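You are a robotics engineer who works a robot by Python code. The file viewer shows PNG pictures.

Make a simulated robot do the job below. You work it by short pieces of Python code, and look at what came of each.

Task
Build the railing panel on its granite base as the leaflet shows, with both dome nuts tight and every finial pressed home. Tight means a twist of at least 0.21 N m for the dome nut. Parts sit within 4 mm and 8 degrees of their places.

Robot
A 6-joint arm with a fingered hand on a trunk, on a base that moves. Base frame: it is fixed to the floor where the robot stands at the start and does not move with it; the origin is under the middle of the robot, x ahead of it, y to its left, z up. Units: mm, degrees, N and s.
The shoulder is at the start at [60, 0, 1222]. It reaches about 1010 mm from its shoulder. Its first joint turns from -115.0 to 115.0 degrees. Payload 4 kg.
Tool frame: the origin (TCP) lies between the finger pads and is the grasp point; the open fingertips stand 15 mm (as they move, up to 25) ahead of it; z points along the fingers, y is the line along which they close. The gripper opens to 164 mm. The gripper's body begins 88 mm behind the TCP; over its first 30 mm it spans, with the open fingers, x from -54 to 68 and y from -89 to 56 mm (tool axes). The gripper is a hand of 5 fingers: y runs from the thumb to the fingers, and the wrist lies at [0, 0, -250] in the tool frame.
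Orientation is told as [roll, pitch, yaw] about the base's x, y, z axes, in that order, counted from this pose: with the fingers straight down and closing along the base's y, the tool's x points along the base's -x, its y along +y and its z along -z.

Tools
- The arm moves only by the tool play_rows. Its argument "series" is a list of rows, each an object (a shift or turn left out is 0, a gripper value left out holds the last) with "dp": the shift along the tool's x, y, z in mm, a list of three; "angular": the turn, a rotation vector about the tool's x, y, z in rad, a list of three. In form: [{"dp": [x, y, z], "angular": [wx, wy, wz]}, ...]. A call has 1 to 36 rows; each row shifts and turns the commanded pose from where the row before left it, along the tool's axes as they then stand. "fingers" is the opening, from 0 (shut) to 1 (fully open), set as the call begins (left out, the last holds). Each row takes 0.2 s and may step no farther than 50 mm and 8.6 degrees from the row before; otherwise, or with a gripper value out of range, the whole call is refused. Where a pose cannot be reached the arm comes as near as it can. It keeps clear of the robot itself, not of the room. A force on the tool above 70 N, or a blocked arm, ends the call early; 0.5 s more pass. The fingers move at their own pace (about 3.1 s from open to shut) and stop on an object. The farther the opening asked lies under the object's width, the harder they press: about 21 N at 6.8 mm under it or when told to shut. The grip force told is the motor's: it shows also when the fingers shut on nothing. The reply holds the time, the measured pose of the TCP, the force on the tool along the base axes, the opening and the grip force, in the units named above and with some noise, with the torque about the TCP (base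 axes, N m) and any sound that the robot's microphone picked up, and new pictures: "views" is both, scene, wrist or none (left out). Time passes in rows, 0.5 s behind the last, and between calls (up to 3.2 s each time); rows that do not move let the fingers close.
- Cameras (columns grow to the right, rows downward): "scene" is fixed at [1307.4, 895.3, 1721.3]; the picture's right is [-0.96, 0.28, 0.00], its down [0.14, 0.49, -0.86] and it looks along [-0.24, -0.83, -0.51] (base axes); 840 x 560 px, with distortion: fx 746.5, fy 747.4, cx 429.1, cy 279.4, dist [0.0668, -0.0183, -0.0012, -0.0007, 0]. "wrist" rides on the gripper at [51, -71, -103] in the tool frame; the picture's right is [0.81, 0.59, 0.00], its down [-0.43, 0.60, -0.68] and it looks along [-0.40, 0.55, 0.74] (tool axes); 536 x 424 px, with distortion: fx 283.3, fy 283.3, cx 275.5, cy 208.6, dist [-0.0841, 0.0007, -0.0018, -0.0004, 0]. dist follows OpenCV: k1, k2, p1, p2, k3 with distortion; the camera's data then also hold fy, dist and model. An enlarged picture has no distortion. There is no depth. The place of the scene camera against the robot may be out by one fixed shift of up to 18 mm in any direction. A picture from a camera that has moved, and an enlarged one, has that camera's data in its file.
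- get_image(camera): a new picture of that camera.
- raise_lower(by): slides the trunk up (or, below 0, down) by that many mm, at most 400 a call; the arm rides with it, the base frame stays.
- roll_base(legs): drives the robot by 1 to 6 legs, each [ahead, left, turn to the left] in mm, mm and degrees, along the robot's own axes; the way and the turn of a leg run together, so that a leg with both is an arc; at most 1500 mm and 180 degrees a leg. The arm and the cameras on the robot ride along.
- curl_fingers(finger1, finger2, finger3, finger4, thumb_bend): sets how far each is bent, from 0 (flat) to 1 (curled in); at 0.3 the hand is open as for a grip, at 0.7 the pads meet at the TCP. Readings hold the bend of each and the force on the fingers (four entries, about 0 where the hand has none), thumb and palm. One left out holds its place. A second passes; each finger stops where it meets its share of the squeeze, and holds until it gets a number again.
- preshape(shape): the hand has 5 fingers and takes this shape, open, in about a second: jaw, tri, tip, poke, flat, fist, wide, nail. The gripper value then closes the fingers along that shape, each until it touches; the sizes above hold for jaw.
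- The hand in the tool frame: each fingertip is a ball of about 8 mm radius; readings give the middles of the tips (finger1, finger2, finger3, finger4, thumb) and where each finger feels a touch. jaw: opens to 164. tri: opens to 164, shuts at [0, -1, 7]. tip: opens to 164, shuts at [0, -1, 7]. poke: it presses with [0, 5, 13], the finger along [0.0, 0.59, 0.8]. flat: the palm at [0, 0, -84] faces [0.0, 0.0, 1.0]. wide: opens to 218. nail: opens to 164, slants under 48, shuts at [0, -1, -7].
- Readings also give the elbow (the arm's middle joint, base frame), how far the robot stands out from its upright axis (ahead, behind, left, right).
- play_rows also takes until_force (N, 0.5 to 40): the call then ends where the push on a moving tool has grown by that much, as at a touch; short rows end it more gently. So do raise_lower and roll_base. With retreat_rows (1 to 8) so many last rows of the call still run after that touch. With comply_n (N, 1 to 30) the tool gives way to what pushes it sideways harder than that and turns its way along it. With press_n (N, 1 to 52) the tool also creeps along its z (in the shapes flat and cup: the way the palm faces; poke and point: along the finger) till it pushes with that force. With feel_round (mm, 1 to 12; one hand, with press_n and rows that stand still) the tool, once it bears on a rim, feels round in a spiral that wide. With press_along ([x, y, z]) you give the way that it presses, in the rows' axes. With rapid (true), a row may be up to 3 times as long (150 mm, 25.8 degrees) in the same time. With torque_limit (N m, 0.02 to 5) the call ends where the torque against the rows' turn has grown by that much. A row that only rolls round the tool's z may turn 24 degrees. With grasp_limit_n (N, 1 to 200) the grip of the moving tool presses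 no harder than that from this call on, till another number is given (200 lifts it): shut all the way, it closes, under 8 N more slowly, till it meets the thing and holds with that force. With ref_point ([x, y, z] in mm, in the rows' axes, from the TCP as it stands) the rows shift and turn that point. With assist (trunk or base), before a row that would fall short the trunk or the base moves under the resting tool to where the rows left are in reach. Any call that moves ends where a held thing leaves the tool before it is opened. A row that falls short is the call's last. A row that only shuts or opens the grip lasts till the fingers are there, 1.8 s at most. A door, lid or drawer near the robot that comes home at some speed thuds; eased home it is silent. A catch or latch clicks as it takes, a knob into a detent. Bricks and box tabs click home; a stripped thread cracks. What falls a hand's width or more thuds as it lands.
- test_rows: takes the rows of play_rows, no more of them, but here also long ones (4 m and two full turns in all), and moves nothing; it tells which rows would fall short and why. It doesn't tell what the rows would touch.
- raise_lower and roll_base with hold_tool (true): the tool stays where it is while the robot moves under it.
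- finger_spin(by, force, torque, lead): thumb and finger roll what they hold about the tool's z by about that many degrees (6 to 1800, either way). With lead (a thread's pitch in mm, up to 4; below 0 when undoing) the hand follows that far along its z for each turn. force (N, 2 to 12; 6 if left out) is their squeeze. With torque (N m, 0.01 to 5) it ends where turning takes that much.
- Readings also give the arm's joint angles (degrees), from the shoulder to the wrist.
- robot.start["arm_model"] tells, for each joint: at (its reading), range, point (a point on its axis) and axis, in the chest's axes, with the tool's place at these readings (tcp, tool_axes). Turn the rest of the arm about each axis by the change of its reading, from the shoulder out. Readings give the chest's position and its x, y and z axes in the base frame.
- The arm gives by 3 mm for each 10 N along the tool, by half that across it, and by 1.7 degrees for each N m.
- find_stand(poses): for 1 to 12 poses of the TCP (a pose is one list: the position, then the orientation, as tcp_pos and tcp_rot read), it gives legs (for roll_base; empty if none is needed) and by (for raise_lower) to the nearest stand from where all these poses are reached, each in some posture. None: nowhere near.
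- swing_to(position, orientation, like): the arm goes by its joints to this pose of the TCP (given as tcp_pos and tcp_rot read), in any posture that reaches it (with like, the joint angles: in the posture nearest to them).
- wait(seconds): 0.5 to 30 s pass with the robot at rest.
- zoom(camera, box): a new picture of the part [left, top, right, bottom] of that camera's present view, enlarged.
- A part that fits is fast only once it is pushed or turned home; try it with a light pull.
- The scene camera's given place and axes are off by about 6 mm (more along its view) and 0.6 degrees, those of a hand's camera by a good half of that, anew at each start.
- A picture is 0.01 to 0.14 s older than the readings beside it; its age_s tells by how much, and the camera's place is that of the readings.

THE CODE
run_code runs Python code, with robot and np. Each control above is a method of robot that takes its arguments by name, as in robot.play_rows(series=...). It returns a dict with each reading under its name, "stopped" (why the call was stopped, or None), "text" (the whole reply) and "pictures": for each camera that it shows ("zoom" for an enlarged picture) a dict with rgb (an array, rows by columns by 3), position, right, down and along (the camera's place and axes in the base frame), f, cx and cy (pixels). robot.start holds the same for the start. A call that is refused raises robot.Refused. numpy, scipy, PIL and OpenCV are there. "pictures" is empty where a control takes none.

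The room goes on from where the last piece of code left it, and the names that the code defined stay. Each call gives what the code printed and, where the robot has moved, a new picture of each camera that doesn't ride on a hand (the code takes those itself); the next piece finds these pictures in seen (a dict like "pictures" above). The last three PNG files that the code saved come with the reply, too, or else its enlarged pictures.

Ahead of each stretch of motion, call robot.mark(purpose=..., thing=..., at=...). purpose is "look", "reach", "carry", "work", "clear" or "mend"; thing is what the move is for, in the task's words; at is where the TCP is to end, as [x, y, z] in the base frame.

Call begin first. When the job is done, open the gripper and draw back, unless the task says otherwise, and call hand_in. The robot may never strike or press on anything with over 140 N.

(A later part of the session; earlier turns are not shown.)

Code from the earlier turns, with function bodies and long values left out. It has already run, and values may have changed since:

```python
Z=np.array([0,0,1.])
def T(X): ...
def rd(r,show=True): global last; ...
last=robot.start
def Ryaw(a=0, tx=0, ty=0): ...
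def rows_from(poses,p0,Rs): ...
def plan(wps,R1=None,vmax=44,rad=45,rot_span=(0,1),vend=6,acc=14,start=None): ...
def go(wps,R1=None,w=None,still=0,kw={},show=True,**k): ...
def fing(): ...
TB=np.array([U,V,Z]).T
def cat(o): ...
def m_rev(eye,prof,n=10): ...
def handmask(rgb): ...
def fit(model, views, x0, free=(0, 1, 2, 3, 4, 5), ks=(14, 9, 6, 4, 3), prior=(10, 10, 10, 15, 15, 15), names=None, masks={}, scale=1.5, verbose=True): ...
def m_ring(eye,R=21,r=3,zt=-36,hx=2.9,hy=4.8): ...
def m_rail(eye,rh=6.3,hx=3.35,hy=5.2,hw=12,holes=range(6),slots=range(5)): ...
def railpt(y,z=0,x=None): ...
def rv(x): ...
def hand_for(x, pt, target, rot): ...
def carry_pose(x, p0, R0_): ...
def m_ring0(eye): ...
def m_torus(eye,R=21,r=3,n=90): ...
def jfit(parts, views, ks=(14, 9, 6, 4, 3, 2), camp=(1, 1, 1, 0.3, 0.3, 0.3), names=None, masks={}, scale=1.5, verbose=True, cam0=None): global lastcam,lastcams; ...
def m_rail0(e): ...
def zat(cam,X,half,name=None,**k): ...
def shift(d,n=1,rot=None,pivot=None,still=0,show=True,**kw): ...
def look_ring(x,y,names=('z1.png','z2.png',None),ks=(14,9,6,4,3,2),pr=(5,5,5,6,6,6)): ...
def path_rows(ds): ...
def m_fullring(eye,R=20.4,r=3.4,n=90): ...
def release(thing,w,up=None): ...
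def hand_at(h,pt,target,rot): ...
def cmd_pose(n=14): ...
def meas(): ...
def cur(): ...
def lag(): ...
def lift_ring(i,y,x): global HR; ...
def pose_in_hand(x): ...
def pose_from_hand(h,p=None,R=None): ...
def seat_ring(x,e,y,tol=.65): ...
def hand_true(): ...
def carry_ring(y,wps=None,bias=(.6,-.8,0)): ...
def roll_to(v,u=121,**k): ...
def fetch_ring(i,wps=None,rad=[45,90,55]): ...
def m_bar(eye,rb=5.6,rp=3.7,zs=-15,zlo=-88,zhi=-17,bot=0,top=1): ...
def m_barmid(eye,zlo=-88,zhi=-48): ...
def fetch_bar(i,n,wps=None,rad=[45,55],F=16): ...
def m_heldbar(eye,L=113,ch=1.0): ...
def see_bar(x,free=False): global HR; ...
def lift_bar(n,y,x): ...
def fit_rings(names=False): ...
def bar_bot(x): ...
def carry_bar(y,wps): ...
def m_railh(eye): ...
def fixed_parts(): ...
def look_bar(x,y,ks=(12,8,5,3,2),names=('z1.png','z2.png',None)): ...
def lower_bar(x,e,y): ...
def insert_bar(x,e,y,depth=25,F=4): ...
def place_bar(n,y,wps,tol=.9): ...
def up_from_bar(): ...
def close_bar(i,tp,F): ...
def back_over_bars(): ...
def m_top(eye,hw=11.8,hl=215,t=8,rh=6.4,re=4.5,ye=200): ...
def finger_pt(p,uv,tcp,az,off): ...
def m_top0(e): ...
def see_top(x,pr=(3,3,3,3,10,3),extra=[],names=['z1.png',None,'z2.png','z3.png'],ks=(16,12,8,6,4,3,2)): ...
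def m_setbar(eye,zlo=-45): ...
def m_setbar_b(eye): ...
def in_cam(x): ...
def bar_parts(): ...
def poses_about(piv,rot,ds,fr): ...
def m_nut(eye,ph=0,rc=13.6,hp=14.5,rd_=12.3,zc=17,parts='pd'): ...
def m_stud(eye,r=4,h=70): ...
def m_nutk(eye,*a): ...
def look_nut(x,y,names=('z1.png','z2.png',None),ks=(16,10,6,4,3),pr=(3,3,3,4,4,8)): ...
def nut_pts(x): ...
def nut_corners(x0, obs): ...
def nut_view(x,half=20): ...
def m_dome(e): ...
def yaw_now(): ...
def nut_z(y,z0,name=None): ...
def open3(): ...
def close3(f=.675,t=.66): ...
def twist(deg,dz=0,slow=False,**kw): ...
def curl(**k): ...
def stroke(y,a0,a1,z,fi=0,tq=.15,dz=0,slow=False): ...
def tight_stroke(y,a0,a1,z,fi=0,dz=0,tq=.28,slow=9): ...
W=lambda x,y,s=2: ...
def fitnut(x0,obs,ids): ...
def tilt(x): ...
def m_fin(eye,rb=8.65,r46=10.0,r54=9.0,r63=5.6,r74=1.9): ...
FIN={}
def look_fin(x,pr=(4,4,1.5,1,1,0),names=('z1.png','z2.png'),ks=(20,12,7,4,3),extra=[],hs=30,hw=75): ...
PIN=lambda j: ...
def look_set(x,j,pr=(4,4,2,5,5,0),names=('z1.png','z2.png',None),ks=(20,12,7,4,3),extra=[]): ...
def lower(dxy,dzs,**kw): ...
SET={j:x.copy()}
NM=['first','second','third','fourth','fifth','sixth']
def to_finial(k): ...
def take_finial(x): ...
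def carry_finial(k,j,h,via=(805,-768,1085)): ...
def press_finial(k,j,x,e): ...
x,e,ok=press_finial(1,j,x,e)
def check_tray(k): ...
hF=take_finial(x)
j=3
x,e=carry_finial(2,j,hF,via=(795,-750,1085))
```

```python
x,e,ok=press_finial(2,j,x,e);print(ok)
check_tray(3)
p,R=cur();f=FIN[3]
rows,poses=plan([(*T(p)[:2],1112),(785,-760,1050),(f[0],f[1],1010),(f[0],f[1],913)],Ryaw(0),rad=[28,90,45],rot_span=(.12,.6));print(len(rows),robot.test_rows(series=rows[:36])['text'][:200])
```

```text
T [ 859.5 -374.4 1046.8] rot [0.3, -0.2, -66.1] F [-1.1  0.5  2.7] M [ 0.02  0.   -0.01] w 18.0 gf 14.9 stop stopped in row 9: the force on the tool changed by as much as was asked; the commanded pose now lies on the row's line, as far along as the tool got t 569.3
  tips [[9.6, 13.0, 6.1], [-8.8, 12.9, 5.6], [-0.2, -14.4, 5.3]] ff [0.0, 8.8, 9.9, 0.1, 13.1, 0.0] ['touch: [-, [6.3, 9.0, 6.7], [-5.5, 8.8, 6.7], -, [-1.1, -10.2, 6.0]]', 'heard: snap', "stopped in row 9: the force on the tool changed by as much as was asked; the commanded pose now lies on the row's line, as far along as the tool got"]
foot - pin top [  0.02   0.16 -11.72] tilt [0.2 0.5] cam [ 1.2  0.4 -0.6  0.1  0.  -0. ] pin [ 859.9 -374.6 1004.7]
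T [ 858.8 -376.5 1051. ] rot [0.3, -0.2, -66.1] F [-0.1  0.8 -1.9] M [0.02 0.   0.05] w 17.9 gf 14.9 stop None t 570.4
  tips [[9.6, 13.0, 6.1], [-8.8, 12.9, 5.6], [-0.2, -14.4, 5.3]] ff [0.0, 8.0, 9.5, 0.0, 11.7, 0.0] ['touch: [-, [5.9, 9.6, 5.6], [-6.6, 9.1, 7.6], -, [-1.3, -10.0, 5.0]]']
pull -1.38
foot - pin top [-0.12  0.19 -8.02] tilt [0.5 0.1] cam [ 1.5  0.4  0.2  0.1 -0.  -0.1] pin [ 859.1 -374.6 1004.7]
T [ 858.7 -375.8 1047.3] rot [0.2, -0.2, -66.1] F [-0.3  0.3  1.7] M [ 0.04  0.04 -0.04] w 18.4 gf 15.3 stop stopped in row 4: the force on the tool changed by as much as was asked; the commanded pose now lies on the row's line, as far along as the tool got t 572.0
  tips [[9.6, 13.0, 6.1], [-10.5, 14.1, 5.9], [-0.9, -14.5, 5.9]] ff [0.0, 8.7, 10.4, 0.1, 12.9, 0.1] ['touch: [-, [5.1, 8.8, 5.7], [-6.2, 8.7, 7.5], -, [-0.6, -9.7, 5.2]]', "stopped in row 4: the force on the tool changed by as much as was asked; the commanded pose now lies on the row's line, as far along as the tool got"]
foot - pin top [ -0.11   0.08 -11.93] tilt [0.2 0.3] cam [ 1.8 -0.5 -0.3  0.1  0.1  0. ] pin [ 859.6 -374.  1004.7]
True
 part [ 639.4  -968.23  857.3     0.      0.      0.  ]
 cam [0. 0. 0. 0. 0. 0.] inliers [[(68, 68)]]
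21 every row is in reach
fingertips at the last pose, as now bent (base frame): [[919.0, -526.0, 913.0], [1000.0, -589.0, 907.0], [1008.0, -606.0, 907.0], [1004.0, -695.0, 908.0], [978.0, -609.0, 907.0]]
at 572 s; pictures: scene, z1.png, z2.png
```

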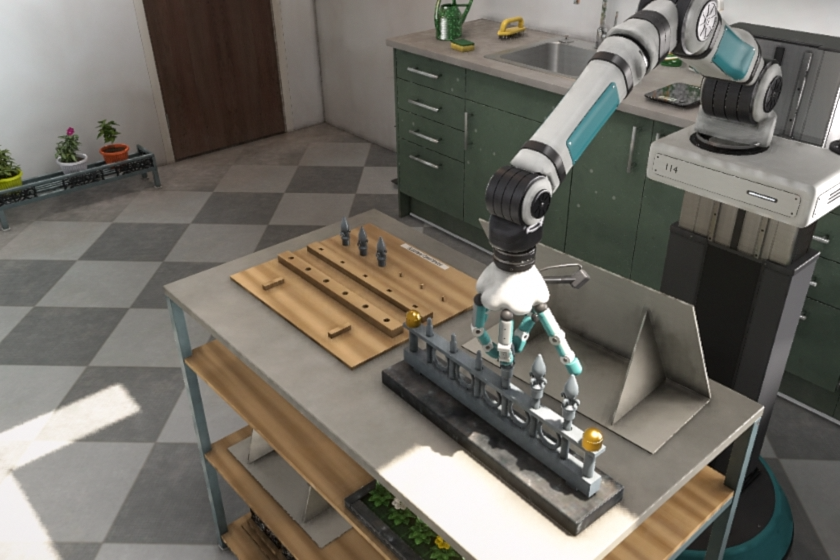

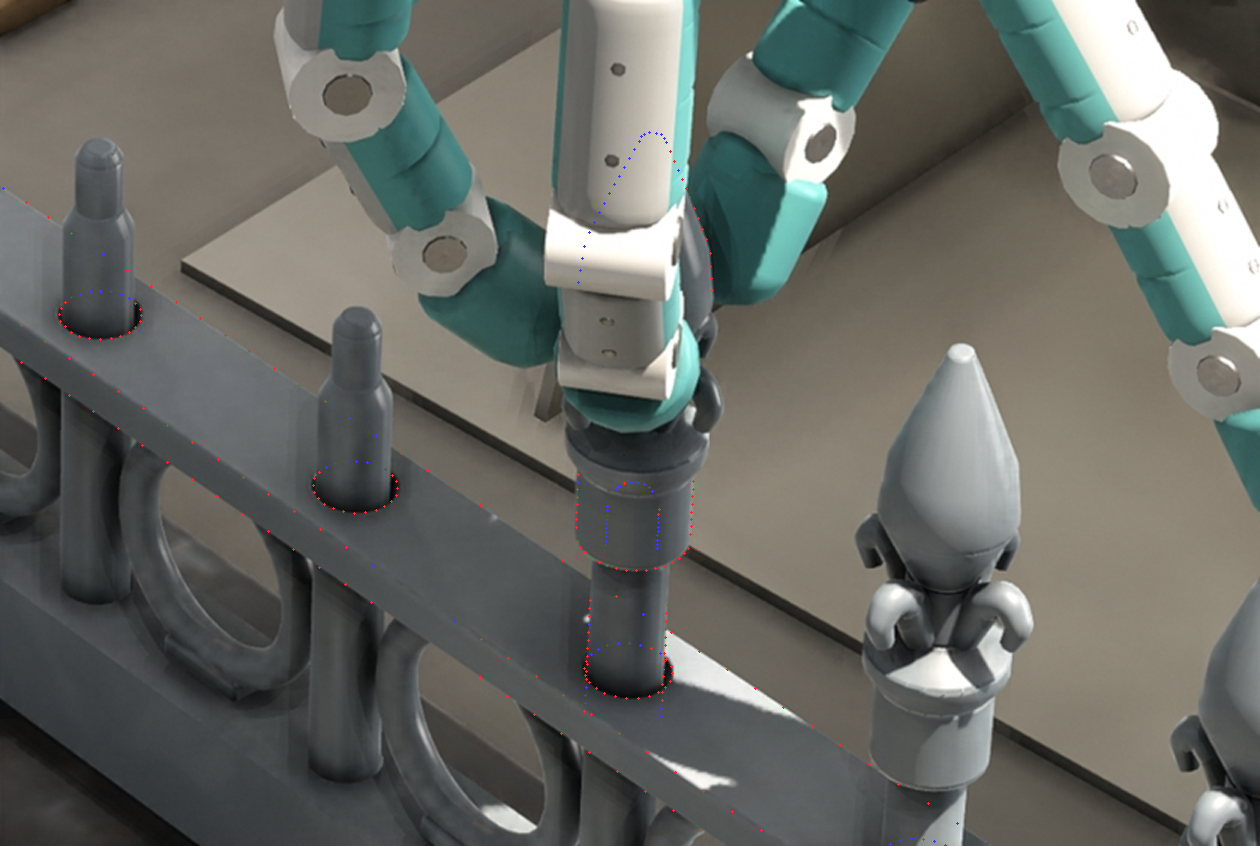

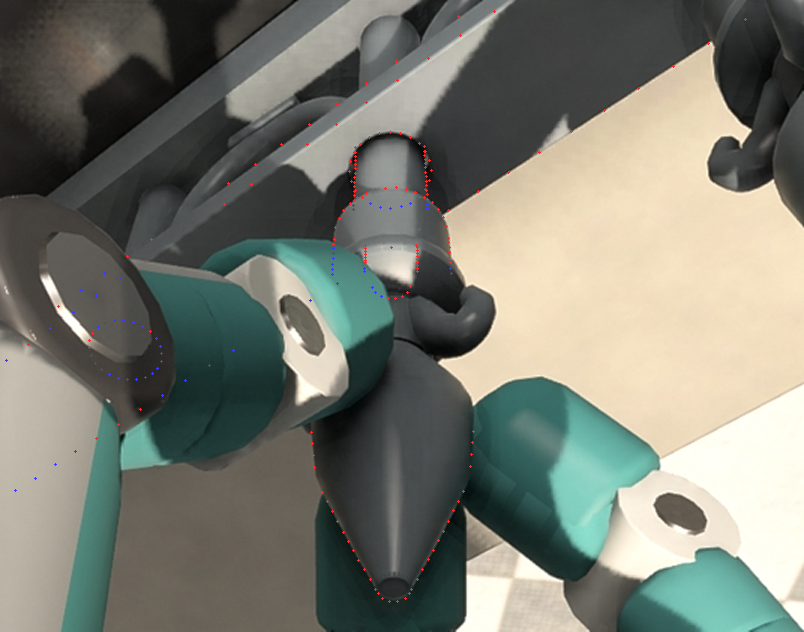

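```python
x=to_finial(3)
assert np.linalg.norm(x[:2]-FIN[3][:2])<2 and np.linalg.norm(x[:2]-hand_true()[:2])<3
hF=take_finial(x);j=2
x,e=carry_finial(3,j,hF,via=(790,-745,1085))
```

```text
T [ 858.7 -376.2 1047.1] rot [0.3, -0.2, -66.1] F [-0.3  0.1  0.3] M [0.   0.01 0.  ] w 34.4 gf 0.0 stop None t 573.5
[0.1, 0.1, 0.1, 0.1, 0.0, 0.0] [0.0, 0.63, 0.62, 0.0, 0.61]
T [ 639.5 -968.5  946.3] rot [-0.2, -0.1, -65.0] F [-0.5  0.7  0.1] M [0. 0. 0.] w 31.4 gf 0.0 stop None t 578.6
 part [ 639.5  -968.05  857.37   -0.02    0.02    0.  ]
 cam [-0.62  0.79 -0.34 -0.02  0.06  0.04] inliers [[(48, 50)], [(58, 64)]]
hand by camera [ 639.2 -969.3  947.1]
T [ 640.5 -967.4  913.1] rot [-0.2, 0.0, -65.0] F [-0.4  0.8  0.5] M [0.02 0.01 0.  ] w 27.7 gf 0.1 stop None t 579.8
T [ 640.5 -966.5  911.3] rot [-0.2, 0.0, -65.0] F [-0.2 -1.2  0.8] M [ 0.    0.01 -0.02] w 15.5 gf 10.2 stop None t 580.9
[0.09, 0.67, 0.66, 0.1, 0.66] [0.1, 3.8, 6.8, 0.1, 8.9, 0.1] [None, [3.5, 7.8, 6.8], [-5.7, 8.9, 8.5], None, [-1.2, -11.3, 7.0]]
 part [ 639.16 -968.11  857.05   -0.03   -0.61    0.  ]
 cam [0.07 0.61 0.26 0.01 0.05 0.05] inliers [[(56, 60)], [(57, 59)]]
[-1.6 -1.1 54.3] [ 0.   -0.01 -1.  ]
T [ 859.2 -434.7 1068.6] rot [0.1, -0.2, -66.1] F [-0.  -0.3 -0.9] M [-0.05  0.    0.  ] w 14.5 gf 10.8 stop None t 586.3
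[0.28, 0.67, 0.66, 0.27, 0.66] [0.1, 4.6, 8.2, 0.1, 10.7, 0.1] [0.03, 0.07, -0.7]
foot - pin top [-0.38  1.14  6.75] tilt [ 2.5 -0.2] cam [ 0.2  0.1  0.4 -0.1 -0.1 -0.1] pin [ 857.8 -435.9 1004.7]
at 586 s; pictures: scene, z1.png, z2.png
```

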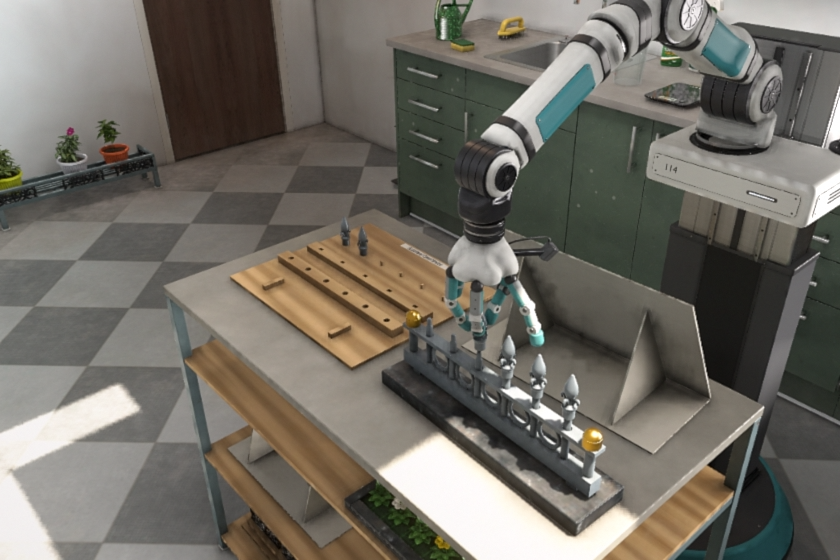

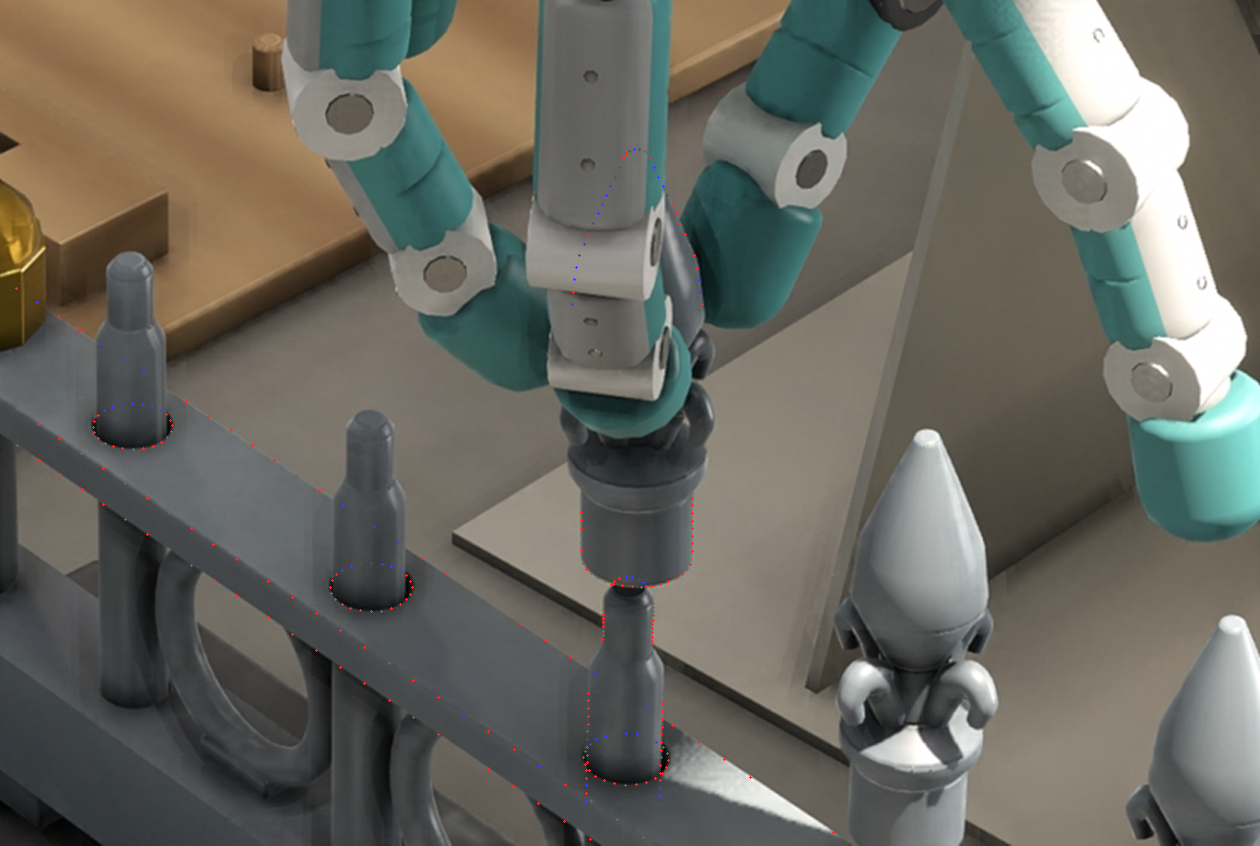

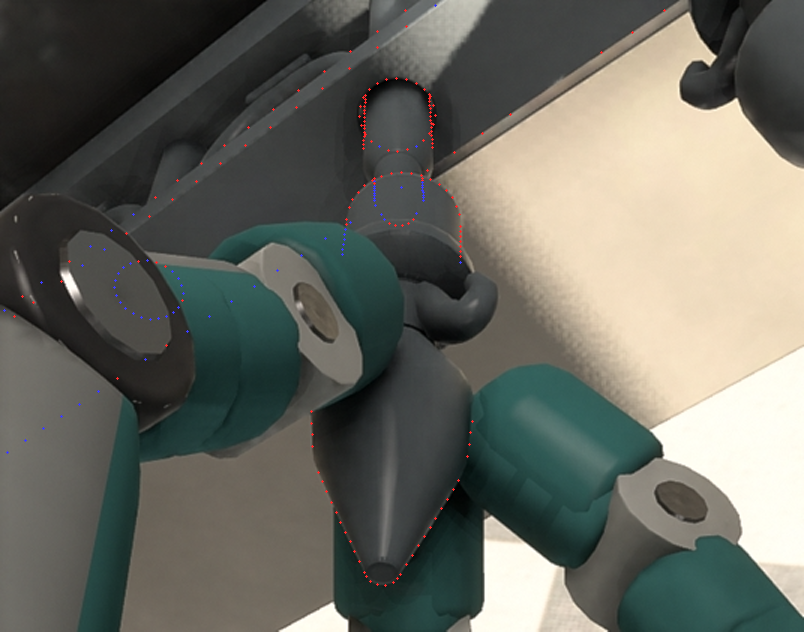

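```python
def press_finial(k,j,x,e):
    h=pose_in_hand(x);d=-.7*e[:2]
    if np.linalg.norm(e[:2])<.8: d*=0
    tl=np.array([0,.3])-tilt(x)
    if np.linalg.norm(tl)<1.3: tl*=0
    robot.mark(purpose='work',thing=NM[k]+' finial',at=list(map(float,TB@(PIN(j)+[0,0,44]))))
    D=e[2]+11.6;dzs=list(np.linspace(0,D-3,5)[1:])+[D-.5,D+2,D+4.5,D+7,D+9.5,D+12]
    if tl.any(): dzs=[1]+dzs
    p,R=cur();Dm=TB@rv([tl[0],tl[1],0])@TB.T;c=TB@x[:3]
    poses=[(c+Dm@(p-c)+TB@np.array([d[0],d[1],-dz]),Dm@R) for dz in dzs]
    r=rd(robot.play_rows(series=rows_from(poses,p,R),until_force=12));fing()
    snap='snap' in r['text']
    x,e=look_set(pose_from_hand(h),j,names=None if snap else ('z1.png','z2.png',None));h=pose_in_hand(x)
    if not(snap and -12.6<e[2]<-11): print('CHECK',snap);return x,e,False
    r=lower([0,0],[-2.5,-5,-5,-5]);F=r['mean force'][2];print('pull',F)
    x2,e2=look_set(pose_from_hand(h),j,names=('z1.png',None,None))
    if F>-1.0 or e2[2]<-10.8 and F>-2: print('CHECK pull');return x2,e2,False
    r=lower([0,0],[2.5,4.5,6.5,8.5],until_force=6)
    x,e=look_set(pose_from_hand(h),j,names=(None,'z2.png',None));SET[j]=x.copy()
    return x,e,-12.6<e[2]<-11
x,e,ok=press_finial(3,j,x,e);print(ok)
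```

```text
T [ 860.2 -432.8 1048.4] rot [-0.5, -2.7, -66.2] F [-0.4 -0.2  4.2] M [-0.01 -0.    0.01] w 15.4 gf 15.3 stop stopped in row 11: the force on the tool changed by as much as was asked; the commanded pose now lies on the row's line, as far along as the tool got t 589.0
  tips [[8.1, 11.3, 5.4], [-9.2, 12.3, 6.8], [-0.2, -15.7, 5.8]] ff [0.0, 6.6, 11.7, 0.0, 15.8, 0.0] ['touch: [-, [4.4, 7.1, 5.7], [-7.2, 8.5, 8.8], -, [-0.7, -10.4, 6.9]]', 'heard: snap', "stopped in row 11: the force on the tool changed by as much as was asked; the commanded pose now lies on the row's line, as far along as the tool got"]
foot - pin top [  0.    -0.01 -12.06] tilt [-0.4  0.6] cam [ 0.5  1.   0.1  0.2  0.  -0.1] pin [ 858.3 -435.2 1004.7]
T [ 858.4 -434.5 1050.3] rot [-0.5, -2.6, -66.2] F [-0.2 -0.1 -1.1] M [-0.01  0.02  0.  ] w 14.5 gf 12.0 stop None t 590.3
  tips [[9.0, 12.7, 5.9], [-8.2, 13.7, 7.5], [0.0, -14.9, 6.7]] ff [0.0, 4.3, 8.8, 0.0, 10.9, 0.0] ['touch: [-, [3.9, 8.2, 6.7], [-7.1, 9.5, 7.7], -, [-1.0, -10.6, 7.2]]']
pull -1.39
foot - pin top [-0.1  -0.01 -9.3 ] tilt [-0.3  0.4] cam [-0.4 -0.7  1.  -0.1 -0.1 -0.2] pin [ 858.  -435.3 1004.7]
T [ 860.3 -433.8 1047.6] rot [-0.4, -2.5, -66.1] F [-0.1  0.7  1.7] M [-0.01 -0.02  0.02] w 14.6 gf 14.1 stop stopped in row 4: the force on the tool changed by as much as was asked; the commanded pose now lies on the row's line, as far along as the tool got t 591.8
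  tips [[8.0, 10.9, 6.3], [-9.1, 12.8, 6.9], [-0.2, -15.1, 5.8]] ff [0.0, 6.8, 11.5, 0.0, 14.9, 0.0] ['touch: [-, [4.4, 6.8, 6.5], [-6.8, 8.3, 7.9], -, [-2.2, -10.2, 6.7]]', "stopped in row 4: the force on the tool changed by as much as was asked; the commanded pose now lies on the row's line, as far along as the tool got"]
foot - pin top [ -0.23   0.24 -11.84] tilt [-0.2  0.5] cam [ 0.4 -0.3  0.   0.1  0.  -0.1] pin [ 858.3 -435.9 1004.7]
True
at 592 s; pictures: scene, z1.png, z2.png
```

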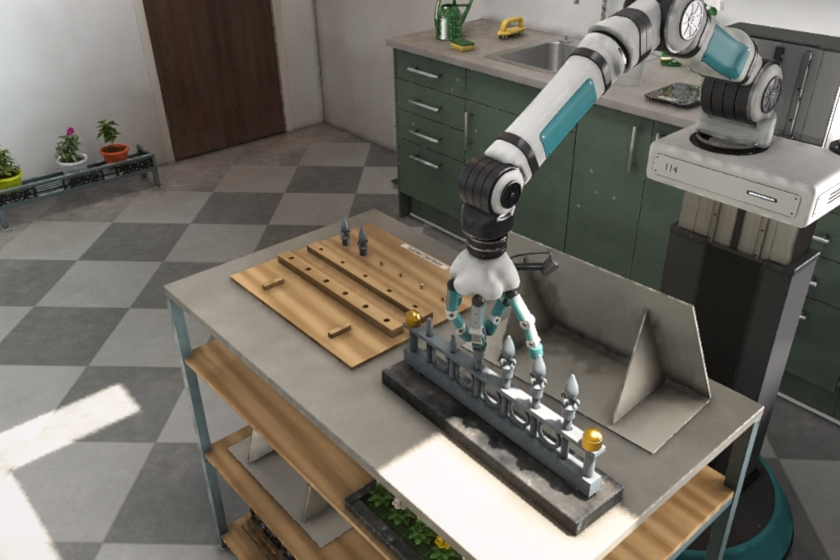

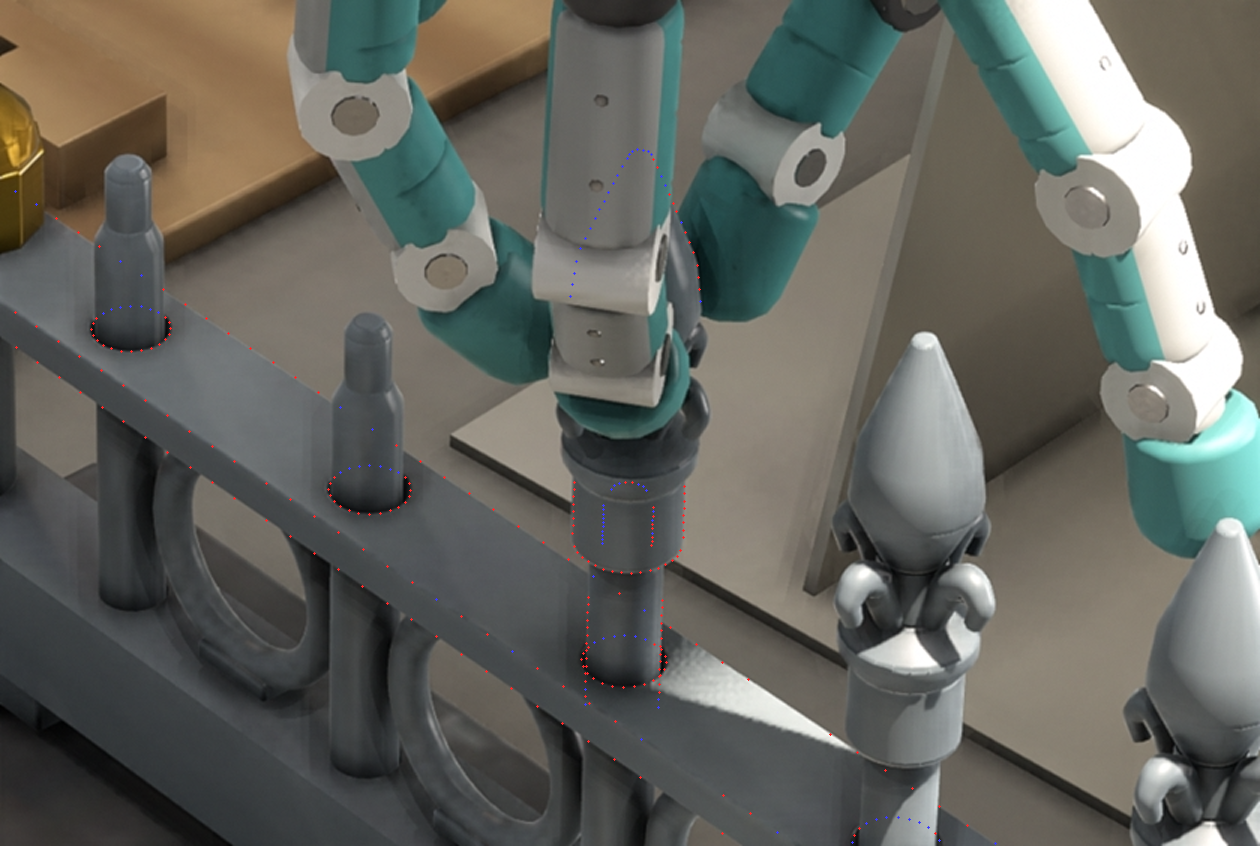

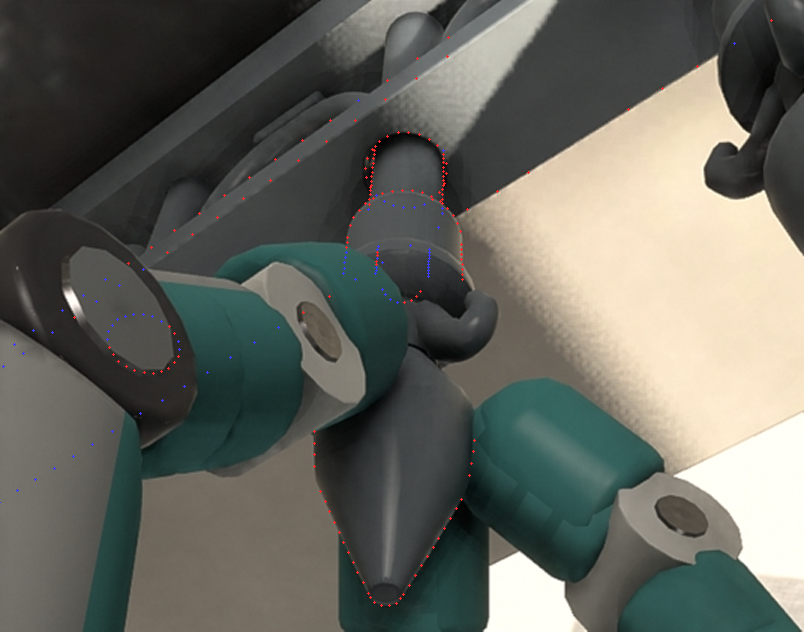

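```python
def m_curls(eye,rc=11.3,zc=30.5,Ra=4.0,rho=2.0,which='front'):
    o=[];az=np.degrees(np.arctan2(eye[1],eye[0]))
    for k in range(4):
        a_=np.radians(90*k);er=np.array([np.cos(a_),np.sin(a_),0]);rel=abs((90*k-az+180)%360-180)
        t=np.radians(np.linspace(-25,120 if rel<90 else 40,14 if rel<90 else 7))[:,None]
        C=er*(rc+Ra*np.cos(t))+Z*(zc+Ra*np.sin(t));Tn=-er*np.sin(t)+Z*np.cos(t)
        n=np.cross(Tn,eye-C);n/=np.linalg.norm(n,axis=1)[:,None]
        out=np.sign(((er*np.cos(t)+Z*np.sin(t))*n).sum(1).mean())
        o.append((C+out*rho*n,Tn,C))
        if rel<90: o.append((C[:9]-out*rho*n[:9],Tn[:9],C[:9]))
    return cat(o)
def m_fin2(eye,*c): return cat([m_fin(eye),m_curls(eye,*c)])
CP=[11.3,30.5,4.0,2.0]
k=4;a=zat('scene',TB@(FIN[k][:3]+[0,0,37]),22)
o=jfit([(m_fin2,list(FIN[k])+CP,[1,1,0,0,0,1,2,2,1,.4])],[(a,'S')],ks=(12,8,5,3),names=['z1.png'])[0]
a=zat('scene',TB@(SET[4][:3]+[0,0,37]),28)
o=jfit([(m_fin2,list(SET[4][:5])+[-2]+list(o[6:]),[1,1,1,1,1,8,1,1,.5,.3])],[(a,'S')],ks=(12,8,5,3),names=['z2.png'])[0]
```

```text
part [  639.5  -1038.38   857.3      0.       0.      -0.04    10.75    32.39
     2.89     2.41]
 cam [0. 0. 0. 0. 0. 0.] inliers [[(113, 127)]]
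 part [ 861.19 -311.54  992.89    0.31   -0.07    1.15   11.08   32.6     2.71
    2.34]
 cam [0. 0. 0. 0. 0. 0.] inliers [[(103, 126)]]
at 592 s; pictures: z1.png, z2.png
```

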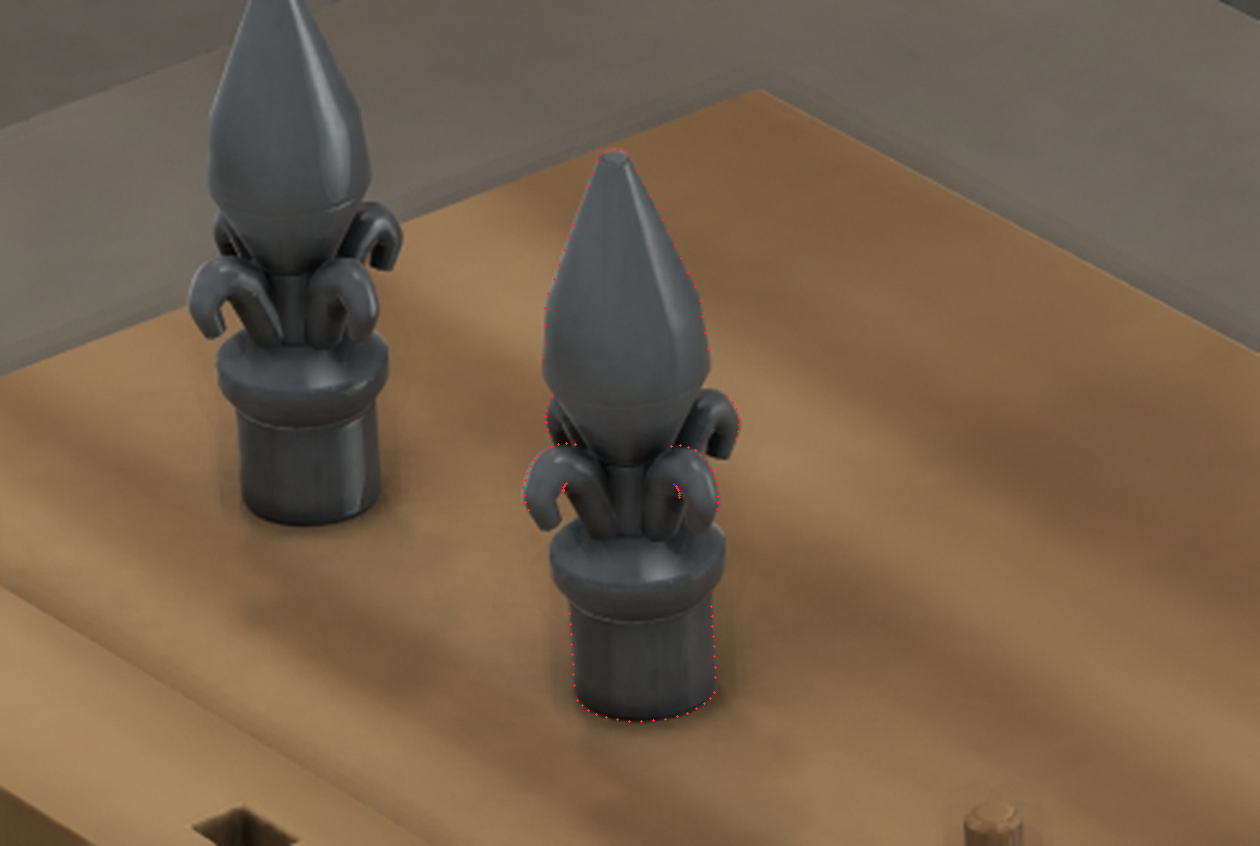

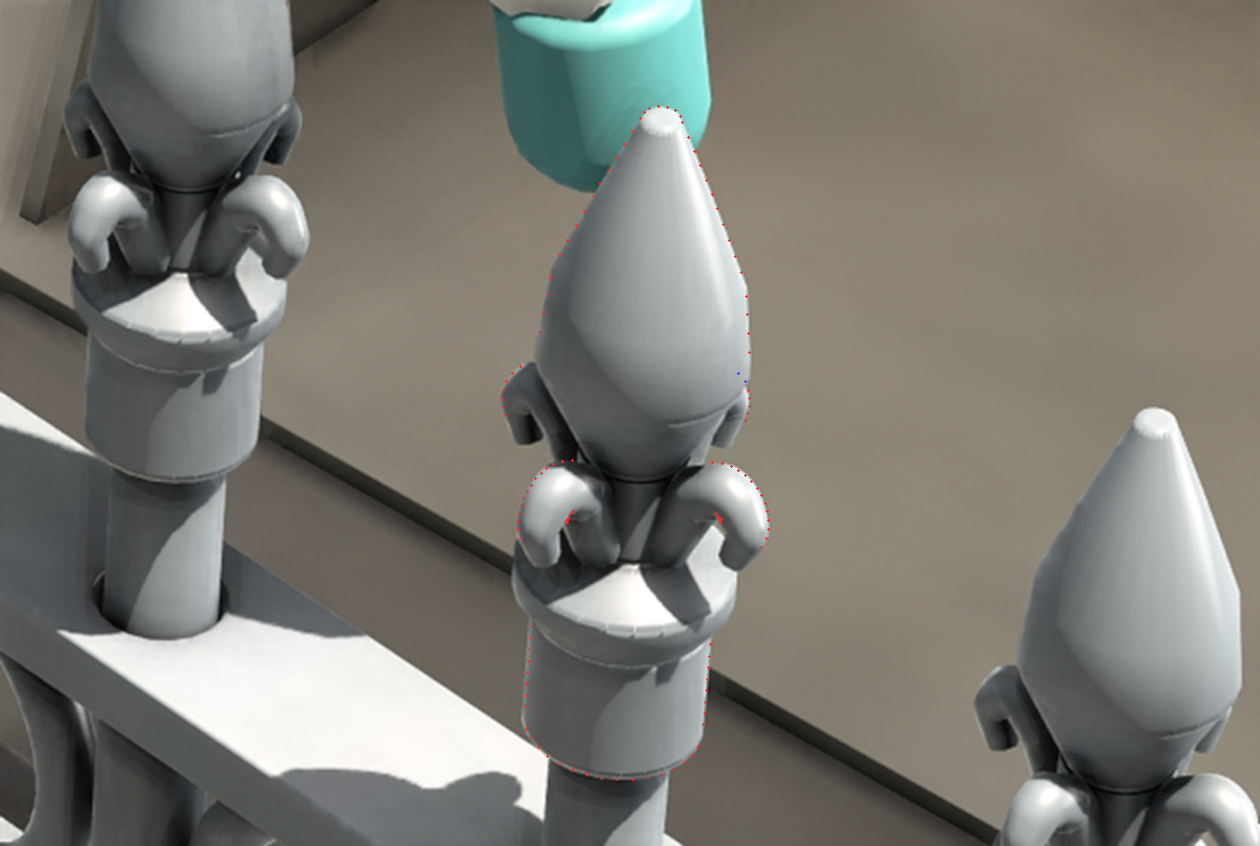

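```python
CP=[10.9,32.5,2.8,2.38]
def fin_yaw(j,wrist=False,names=None):
    P=TB@(SET[j][:3]+[0,0,37]);v=[(zat('scene',P,28),'S')]
    if wrist: v.append((zat('wrist',P,60),'w'))
    best=[]
    for y0 in(-8,-2,4):
        o=jfit([(m_fin2,list(SET[j][:5])+[y0]+CP,[1,1,1,1,1,10])],v,ks=(10,6,4,3),names=names,verbose=False,camp=(1.5,1.5,1,.2,.2,.2))[0];best.append(o[:6])
    print(j,np.round(best[1],1),[round(b_[5],1) for b_ in best]);return best[1]
for jj in(5,4,3): fin_yaw(jj)
o=fin_yaw(2,True,['z1.png','z2.png'])
```

```text
5 [ 863.3 -249.7  993.6    0.1    0.2    1.6] [np.float64(-4.5), np.float64(1.6), np.float64(1.7)]
4 [ 861.3 -311.5  993.     0.3   -0.     1.2] [np.float64(-4.8), np.float64(1.2), np.float64(1.2)]
3 [ 859.4 -373.2  993.     0.4   -0.1   -0.6] [np.float64(-7.2), np.float64(-0.6), np.float64(-0.6)]
2 [ 858.5 -435.5  992.9   -0.1    0.4    1.1] [np.float64(-4.8), np.float64(1.1), np.float64(1.1)]
at 592 s; pictures: z1.png, z2.png
```

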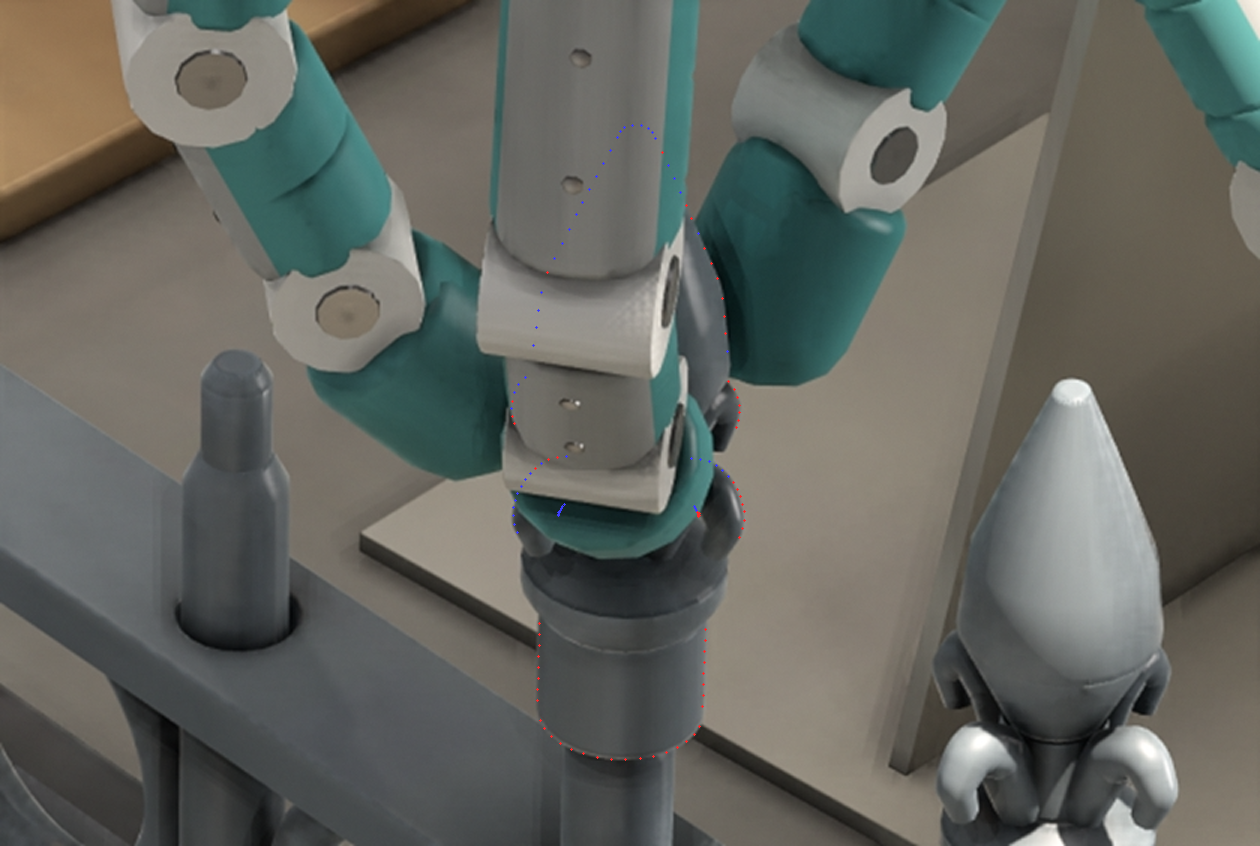

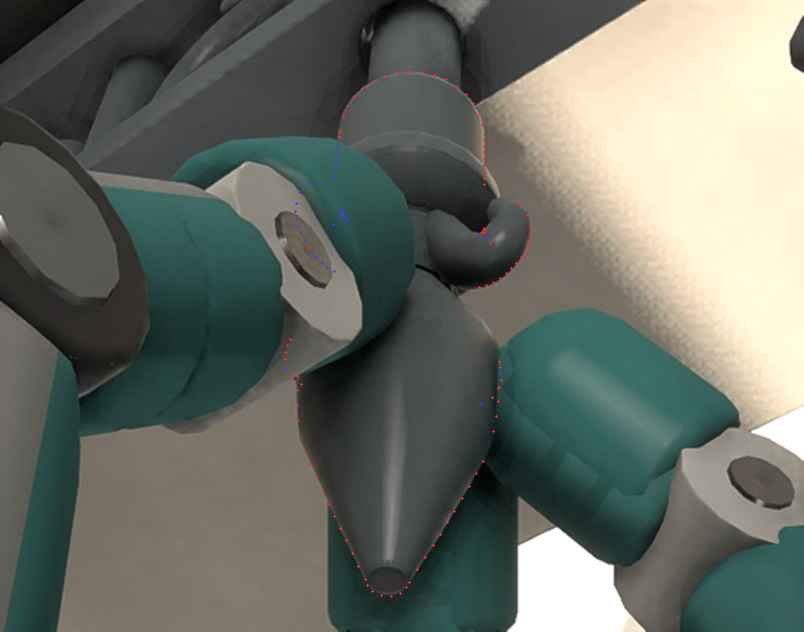

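```python
k=4;check_tray(k);RF=Ryaw(-3.3);GZ=55.0
r=release(NM[k-1]+' finial',33);print(r['finger forces'],r['bend'])
assert max(r['finger forces'][:5])<1
p=T(cur()[0]);f=FIN[k]
robot.mark(purpose='reach',thing=NM[k]+' finial',at=list(map(float,TB@(f[:3]+[0,0,GZ]))))
r=go([(p[0],p[1],1112),(795,-765,1050),(f[0],f[1]+170,975)],Ryaw(0),rad=[28,90],rot_span=(.12,.6))
r=roll_to(-601,122)
r=go([(f[0],f[1],946)],Ryaw(0))
x=look_fin(f);print('hand by camera',hand_true().round(1))
```

```text
part [  639.34 -1038.56   857.3      0.       0.       0.  ]
 cam [0. 0. 0. 0. 0. 0.] inliers [[(66, 68)]]
T [ 858.8 -433.3 1047.1] rot [-0.5, -2.5, -66.2] F [-0.9  0.5  0.4] M [-0.   -0.01  0.04] w 35.1 gf 0.0 stop None t 593.3
[0.0, 0.0, 0.0, 0.0, 0.0, 0.0] [0.02, 0.62, 0.62, 0.1, 0.61]
T [ 639.  -868.7  974.1] rot [0.0, -0.1, -64.6] F [-1.1 -0.2  0. ] M [-0.02 -0.   -0.04] w 35.0 gf 0.1 stop None t 597.9
T [  639.3 -1037.6   974.2] rot [0.0, 0.0, -64.6] F [-1.2 -0.9 -0.8] M [ 0.02 -0.02  0.  ] w 35.0 gf 0.1 stop None t 599.8
  base [ 124.1 -597. ] 25.4
T [  640.8 -1039.    945.7] rot [0.0, 0.0, -64.6] F [0.4 0.2 0.1] M [-0.02  0.02 -0.03] w 35.0 gf 0.1 stop None t 600.7
 part [  639.16 -1038.61   857.19     0.03     0.1      0.  ]
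 cam [ 0.34 -0.07  0.55  0.04  0.04  0.05] inliers [[(54, 56)], [(58, 62)]]
hand by camera [  641.3 -1039.1   945.3]
at 601 s; pictures: scene, z1.png, z2.png
```

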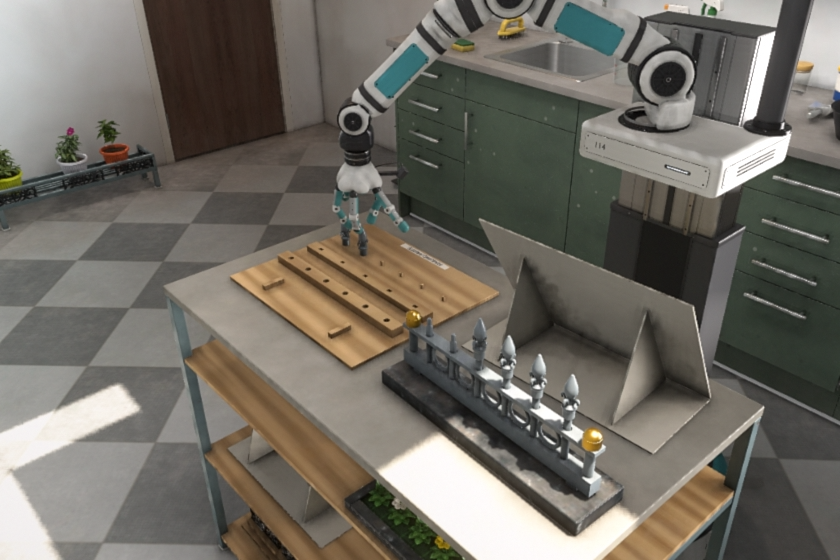

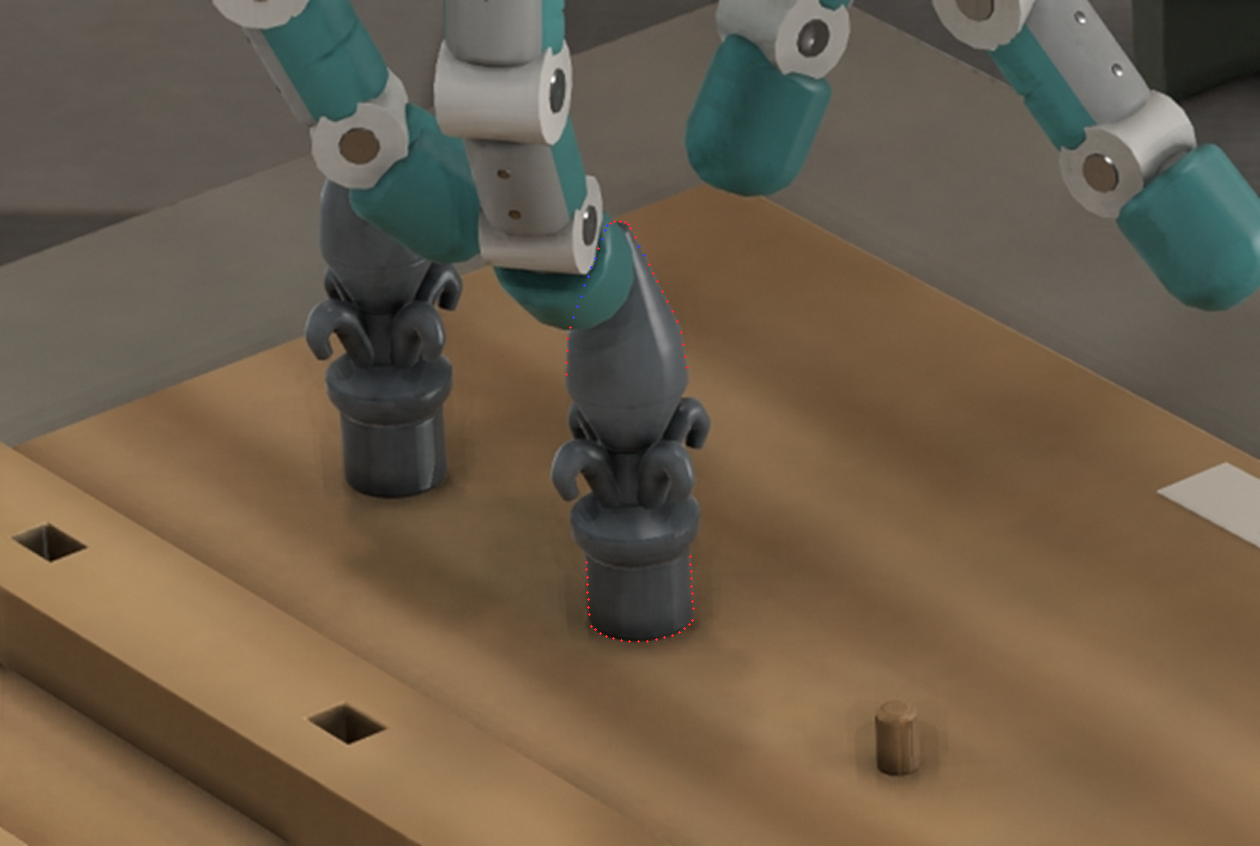

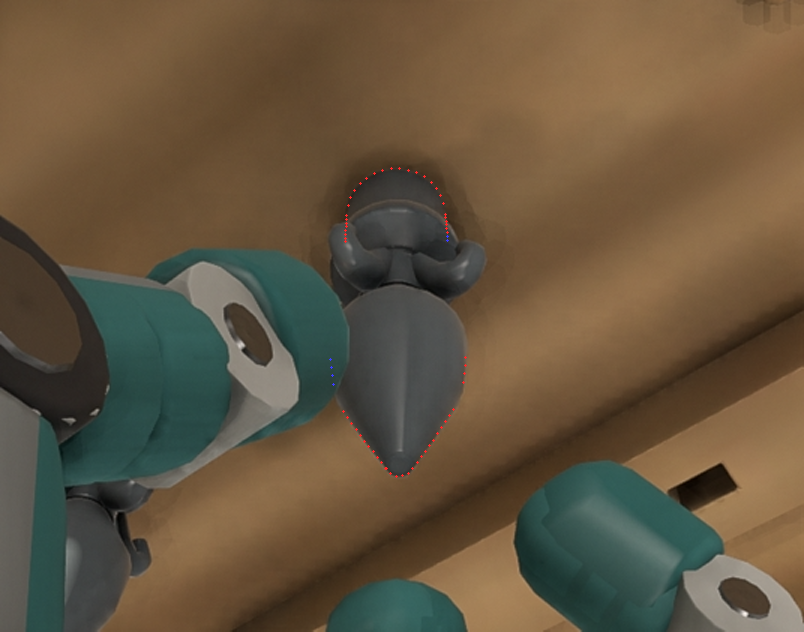

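```python
hF=take_finial(x);j=1
x,e=carry_finial(4,j,hF,via=(790,-735,1085))
```

```text
T [  638.4 -1038.6   913.1] rot [0.1, -0.1, -64.6] F [ 1.2 -0.7 -0.3] M [ 0.02  0.   -0.03] w 29.3 gf 0.1 stop None t 601.8
T [  638.4 -1038.6   912.8] rot [0.1, 0.0, -64.6] F [ 0.5 -0.3 -0.4] M [0.04 0.01 0.01] w 22.6 gf 14.6 stop None t 603.3
[0.18, 0.67, 0.66, 0.16, 0.65] [0.0, 6.0, 6.7, 0.0, 9.9, 0.0] [None, [5.3, 8.8, 5.5], [-5.7, 10.0, 5.6], None, [-0.5, -7.8, 4.8]]
Traceback (most recent call last):
  File "code140", line 2, in <module>
    hF=take_finial(x);j=1
  File "code130", line 7, in take_finial
    assert min(r['finger forces'][i] for i in(1,2,4))>3 and 14<r['width']<21
           ^^^^^^^^^^^^^^^^^^^^^^^^^^^^^^^^^^^^^^^^^^^^^^^^^^^^^^^^^^^^^^^^^
AssertionError
at 603 s; pictures: scene
```

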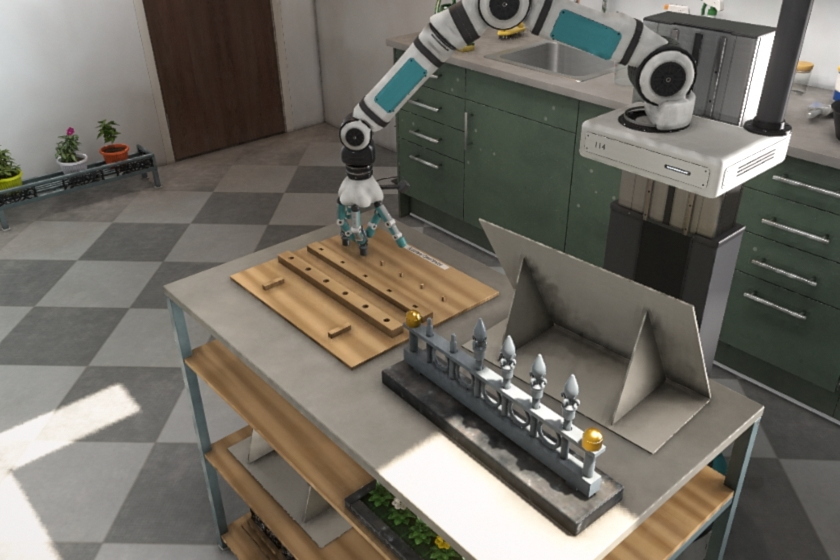

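```python
print(last['text'])
x=look_fin(x,pr=(3,3,2,4,4,0));hF=pose_in_hand(x);print(hF[0].round(1),hF[1][:,2].round(3))
```

```text
time_s: 603.3
tcp_pos: [1021.0, -666.2, 912.8]
tcp_rot: [0.1, 0.0, -64.6]
wrist_force: [0.6, 0.0, -0.4]
mean force: [0.12, 0.19, -0.03]
moment: [0.03, 0.03, 0.01]
width: 22.6
finger_force: 14.6
shape: tip
bend: [0.18, 0.67, 0.66, 0.16, 0.65]
finger forces: [0.0, 6.0, 6.7, 0.0, 9.9, 0.0]
fingertips: [[99.3, -32.1, 0.2], [8.6, 12.0, 5.0], [-9.8, 13.2, 5.4], [-100.9, -33.1, -1.0], [-0.4, -13.8, 4.2]]
touch: [-, [5.3, 8.8, 5.5], [-5.7, 10.0, 5.6], -, [-0.5, -7.8, 4.8]]
joint angles: [44.2, 60.4, 0.0, 76.5, 0.0, 43.0, -44.1]
elbow: [728.5, -567.8, 1432.3]
joints allow a turn about the tool's z of: [210.0, -120.0]
trunk travel left (down, up): [-820.0, 170.0]
robot x, y, heading: [367.3, -486.7, 25.4]
stands out: [576.0, 338.0, 308.0, 555.0]
chest position: [369.9, -489.8, 1291.5]
chest axes: [[0.9028, 0.4302, -0.0016], [-0.4301, 0.9028, 0.001], [0.0019, -0.0002, 1.0]]
 part [  638.16 -1038.64   857.62     1.4     -0.7      0.  ]
 cam [-0.48  0.2   0.16 -0.    0.12  0.1 ] inliers [[(57, 59)], [(55, 62)]]
[-0.  -0.3 55.2] [-0.02 -0.01 -1.  ]
at 603 s; pictures: z1.png, z2.png
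```

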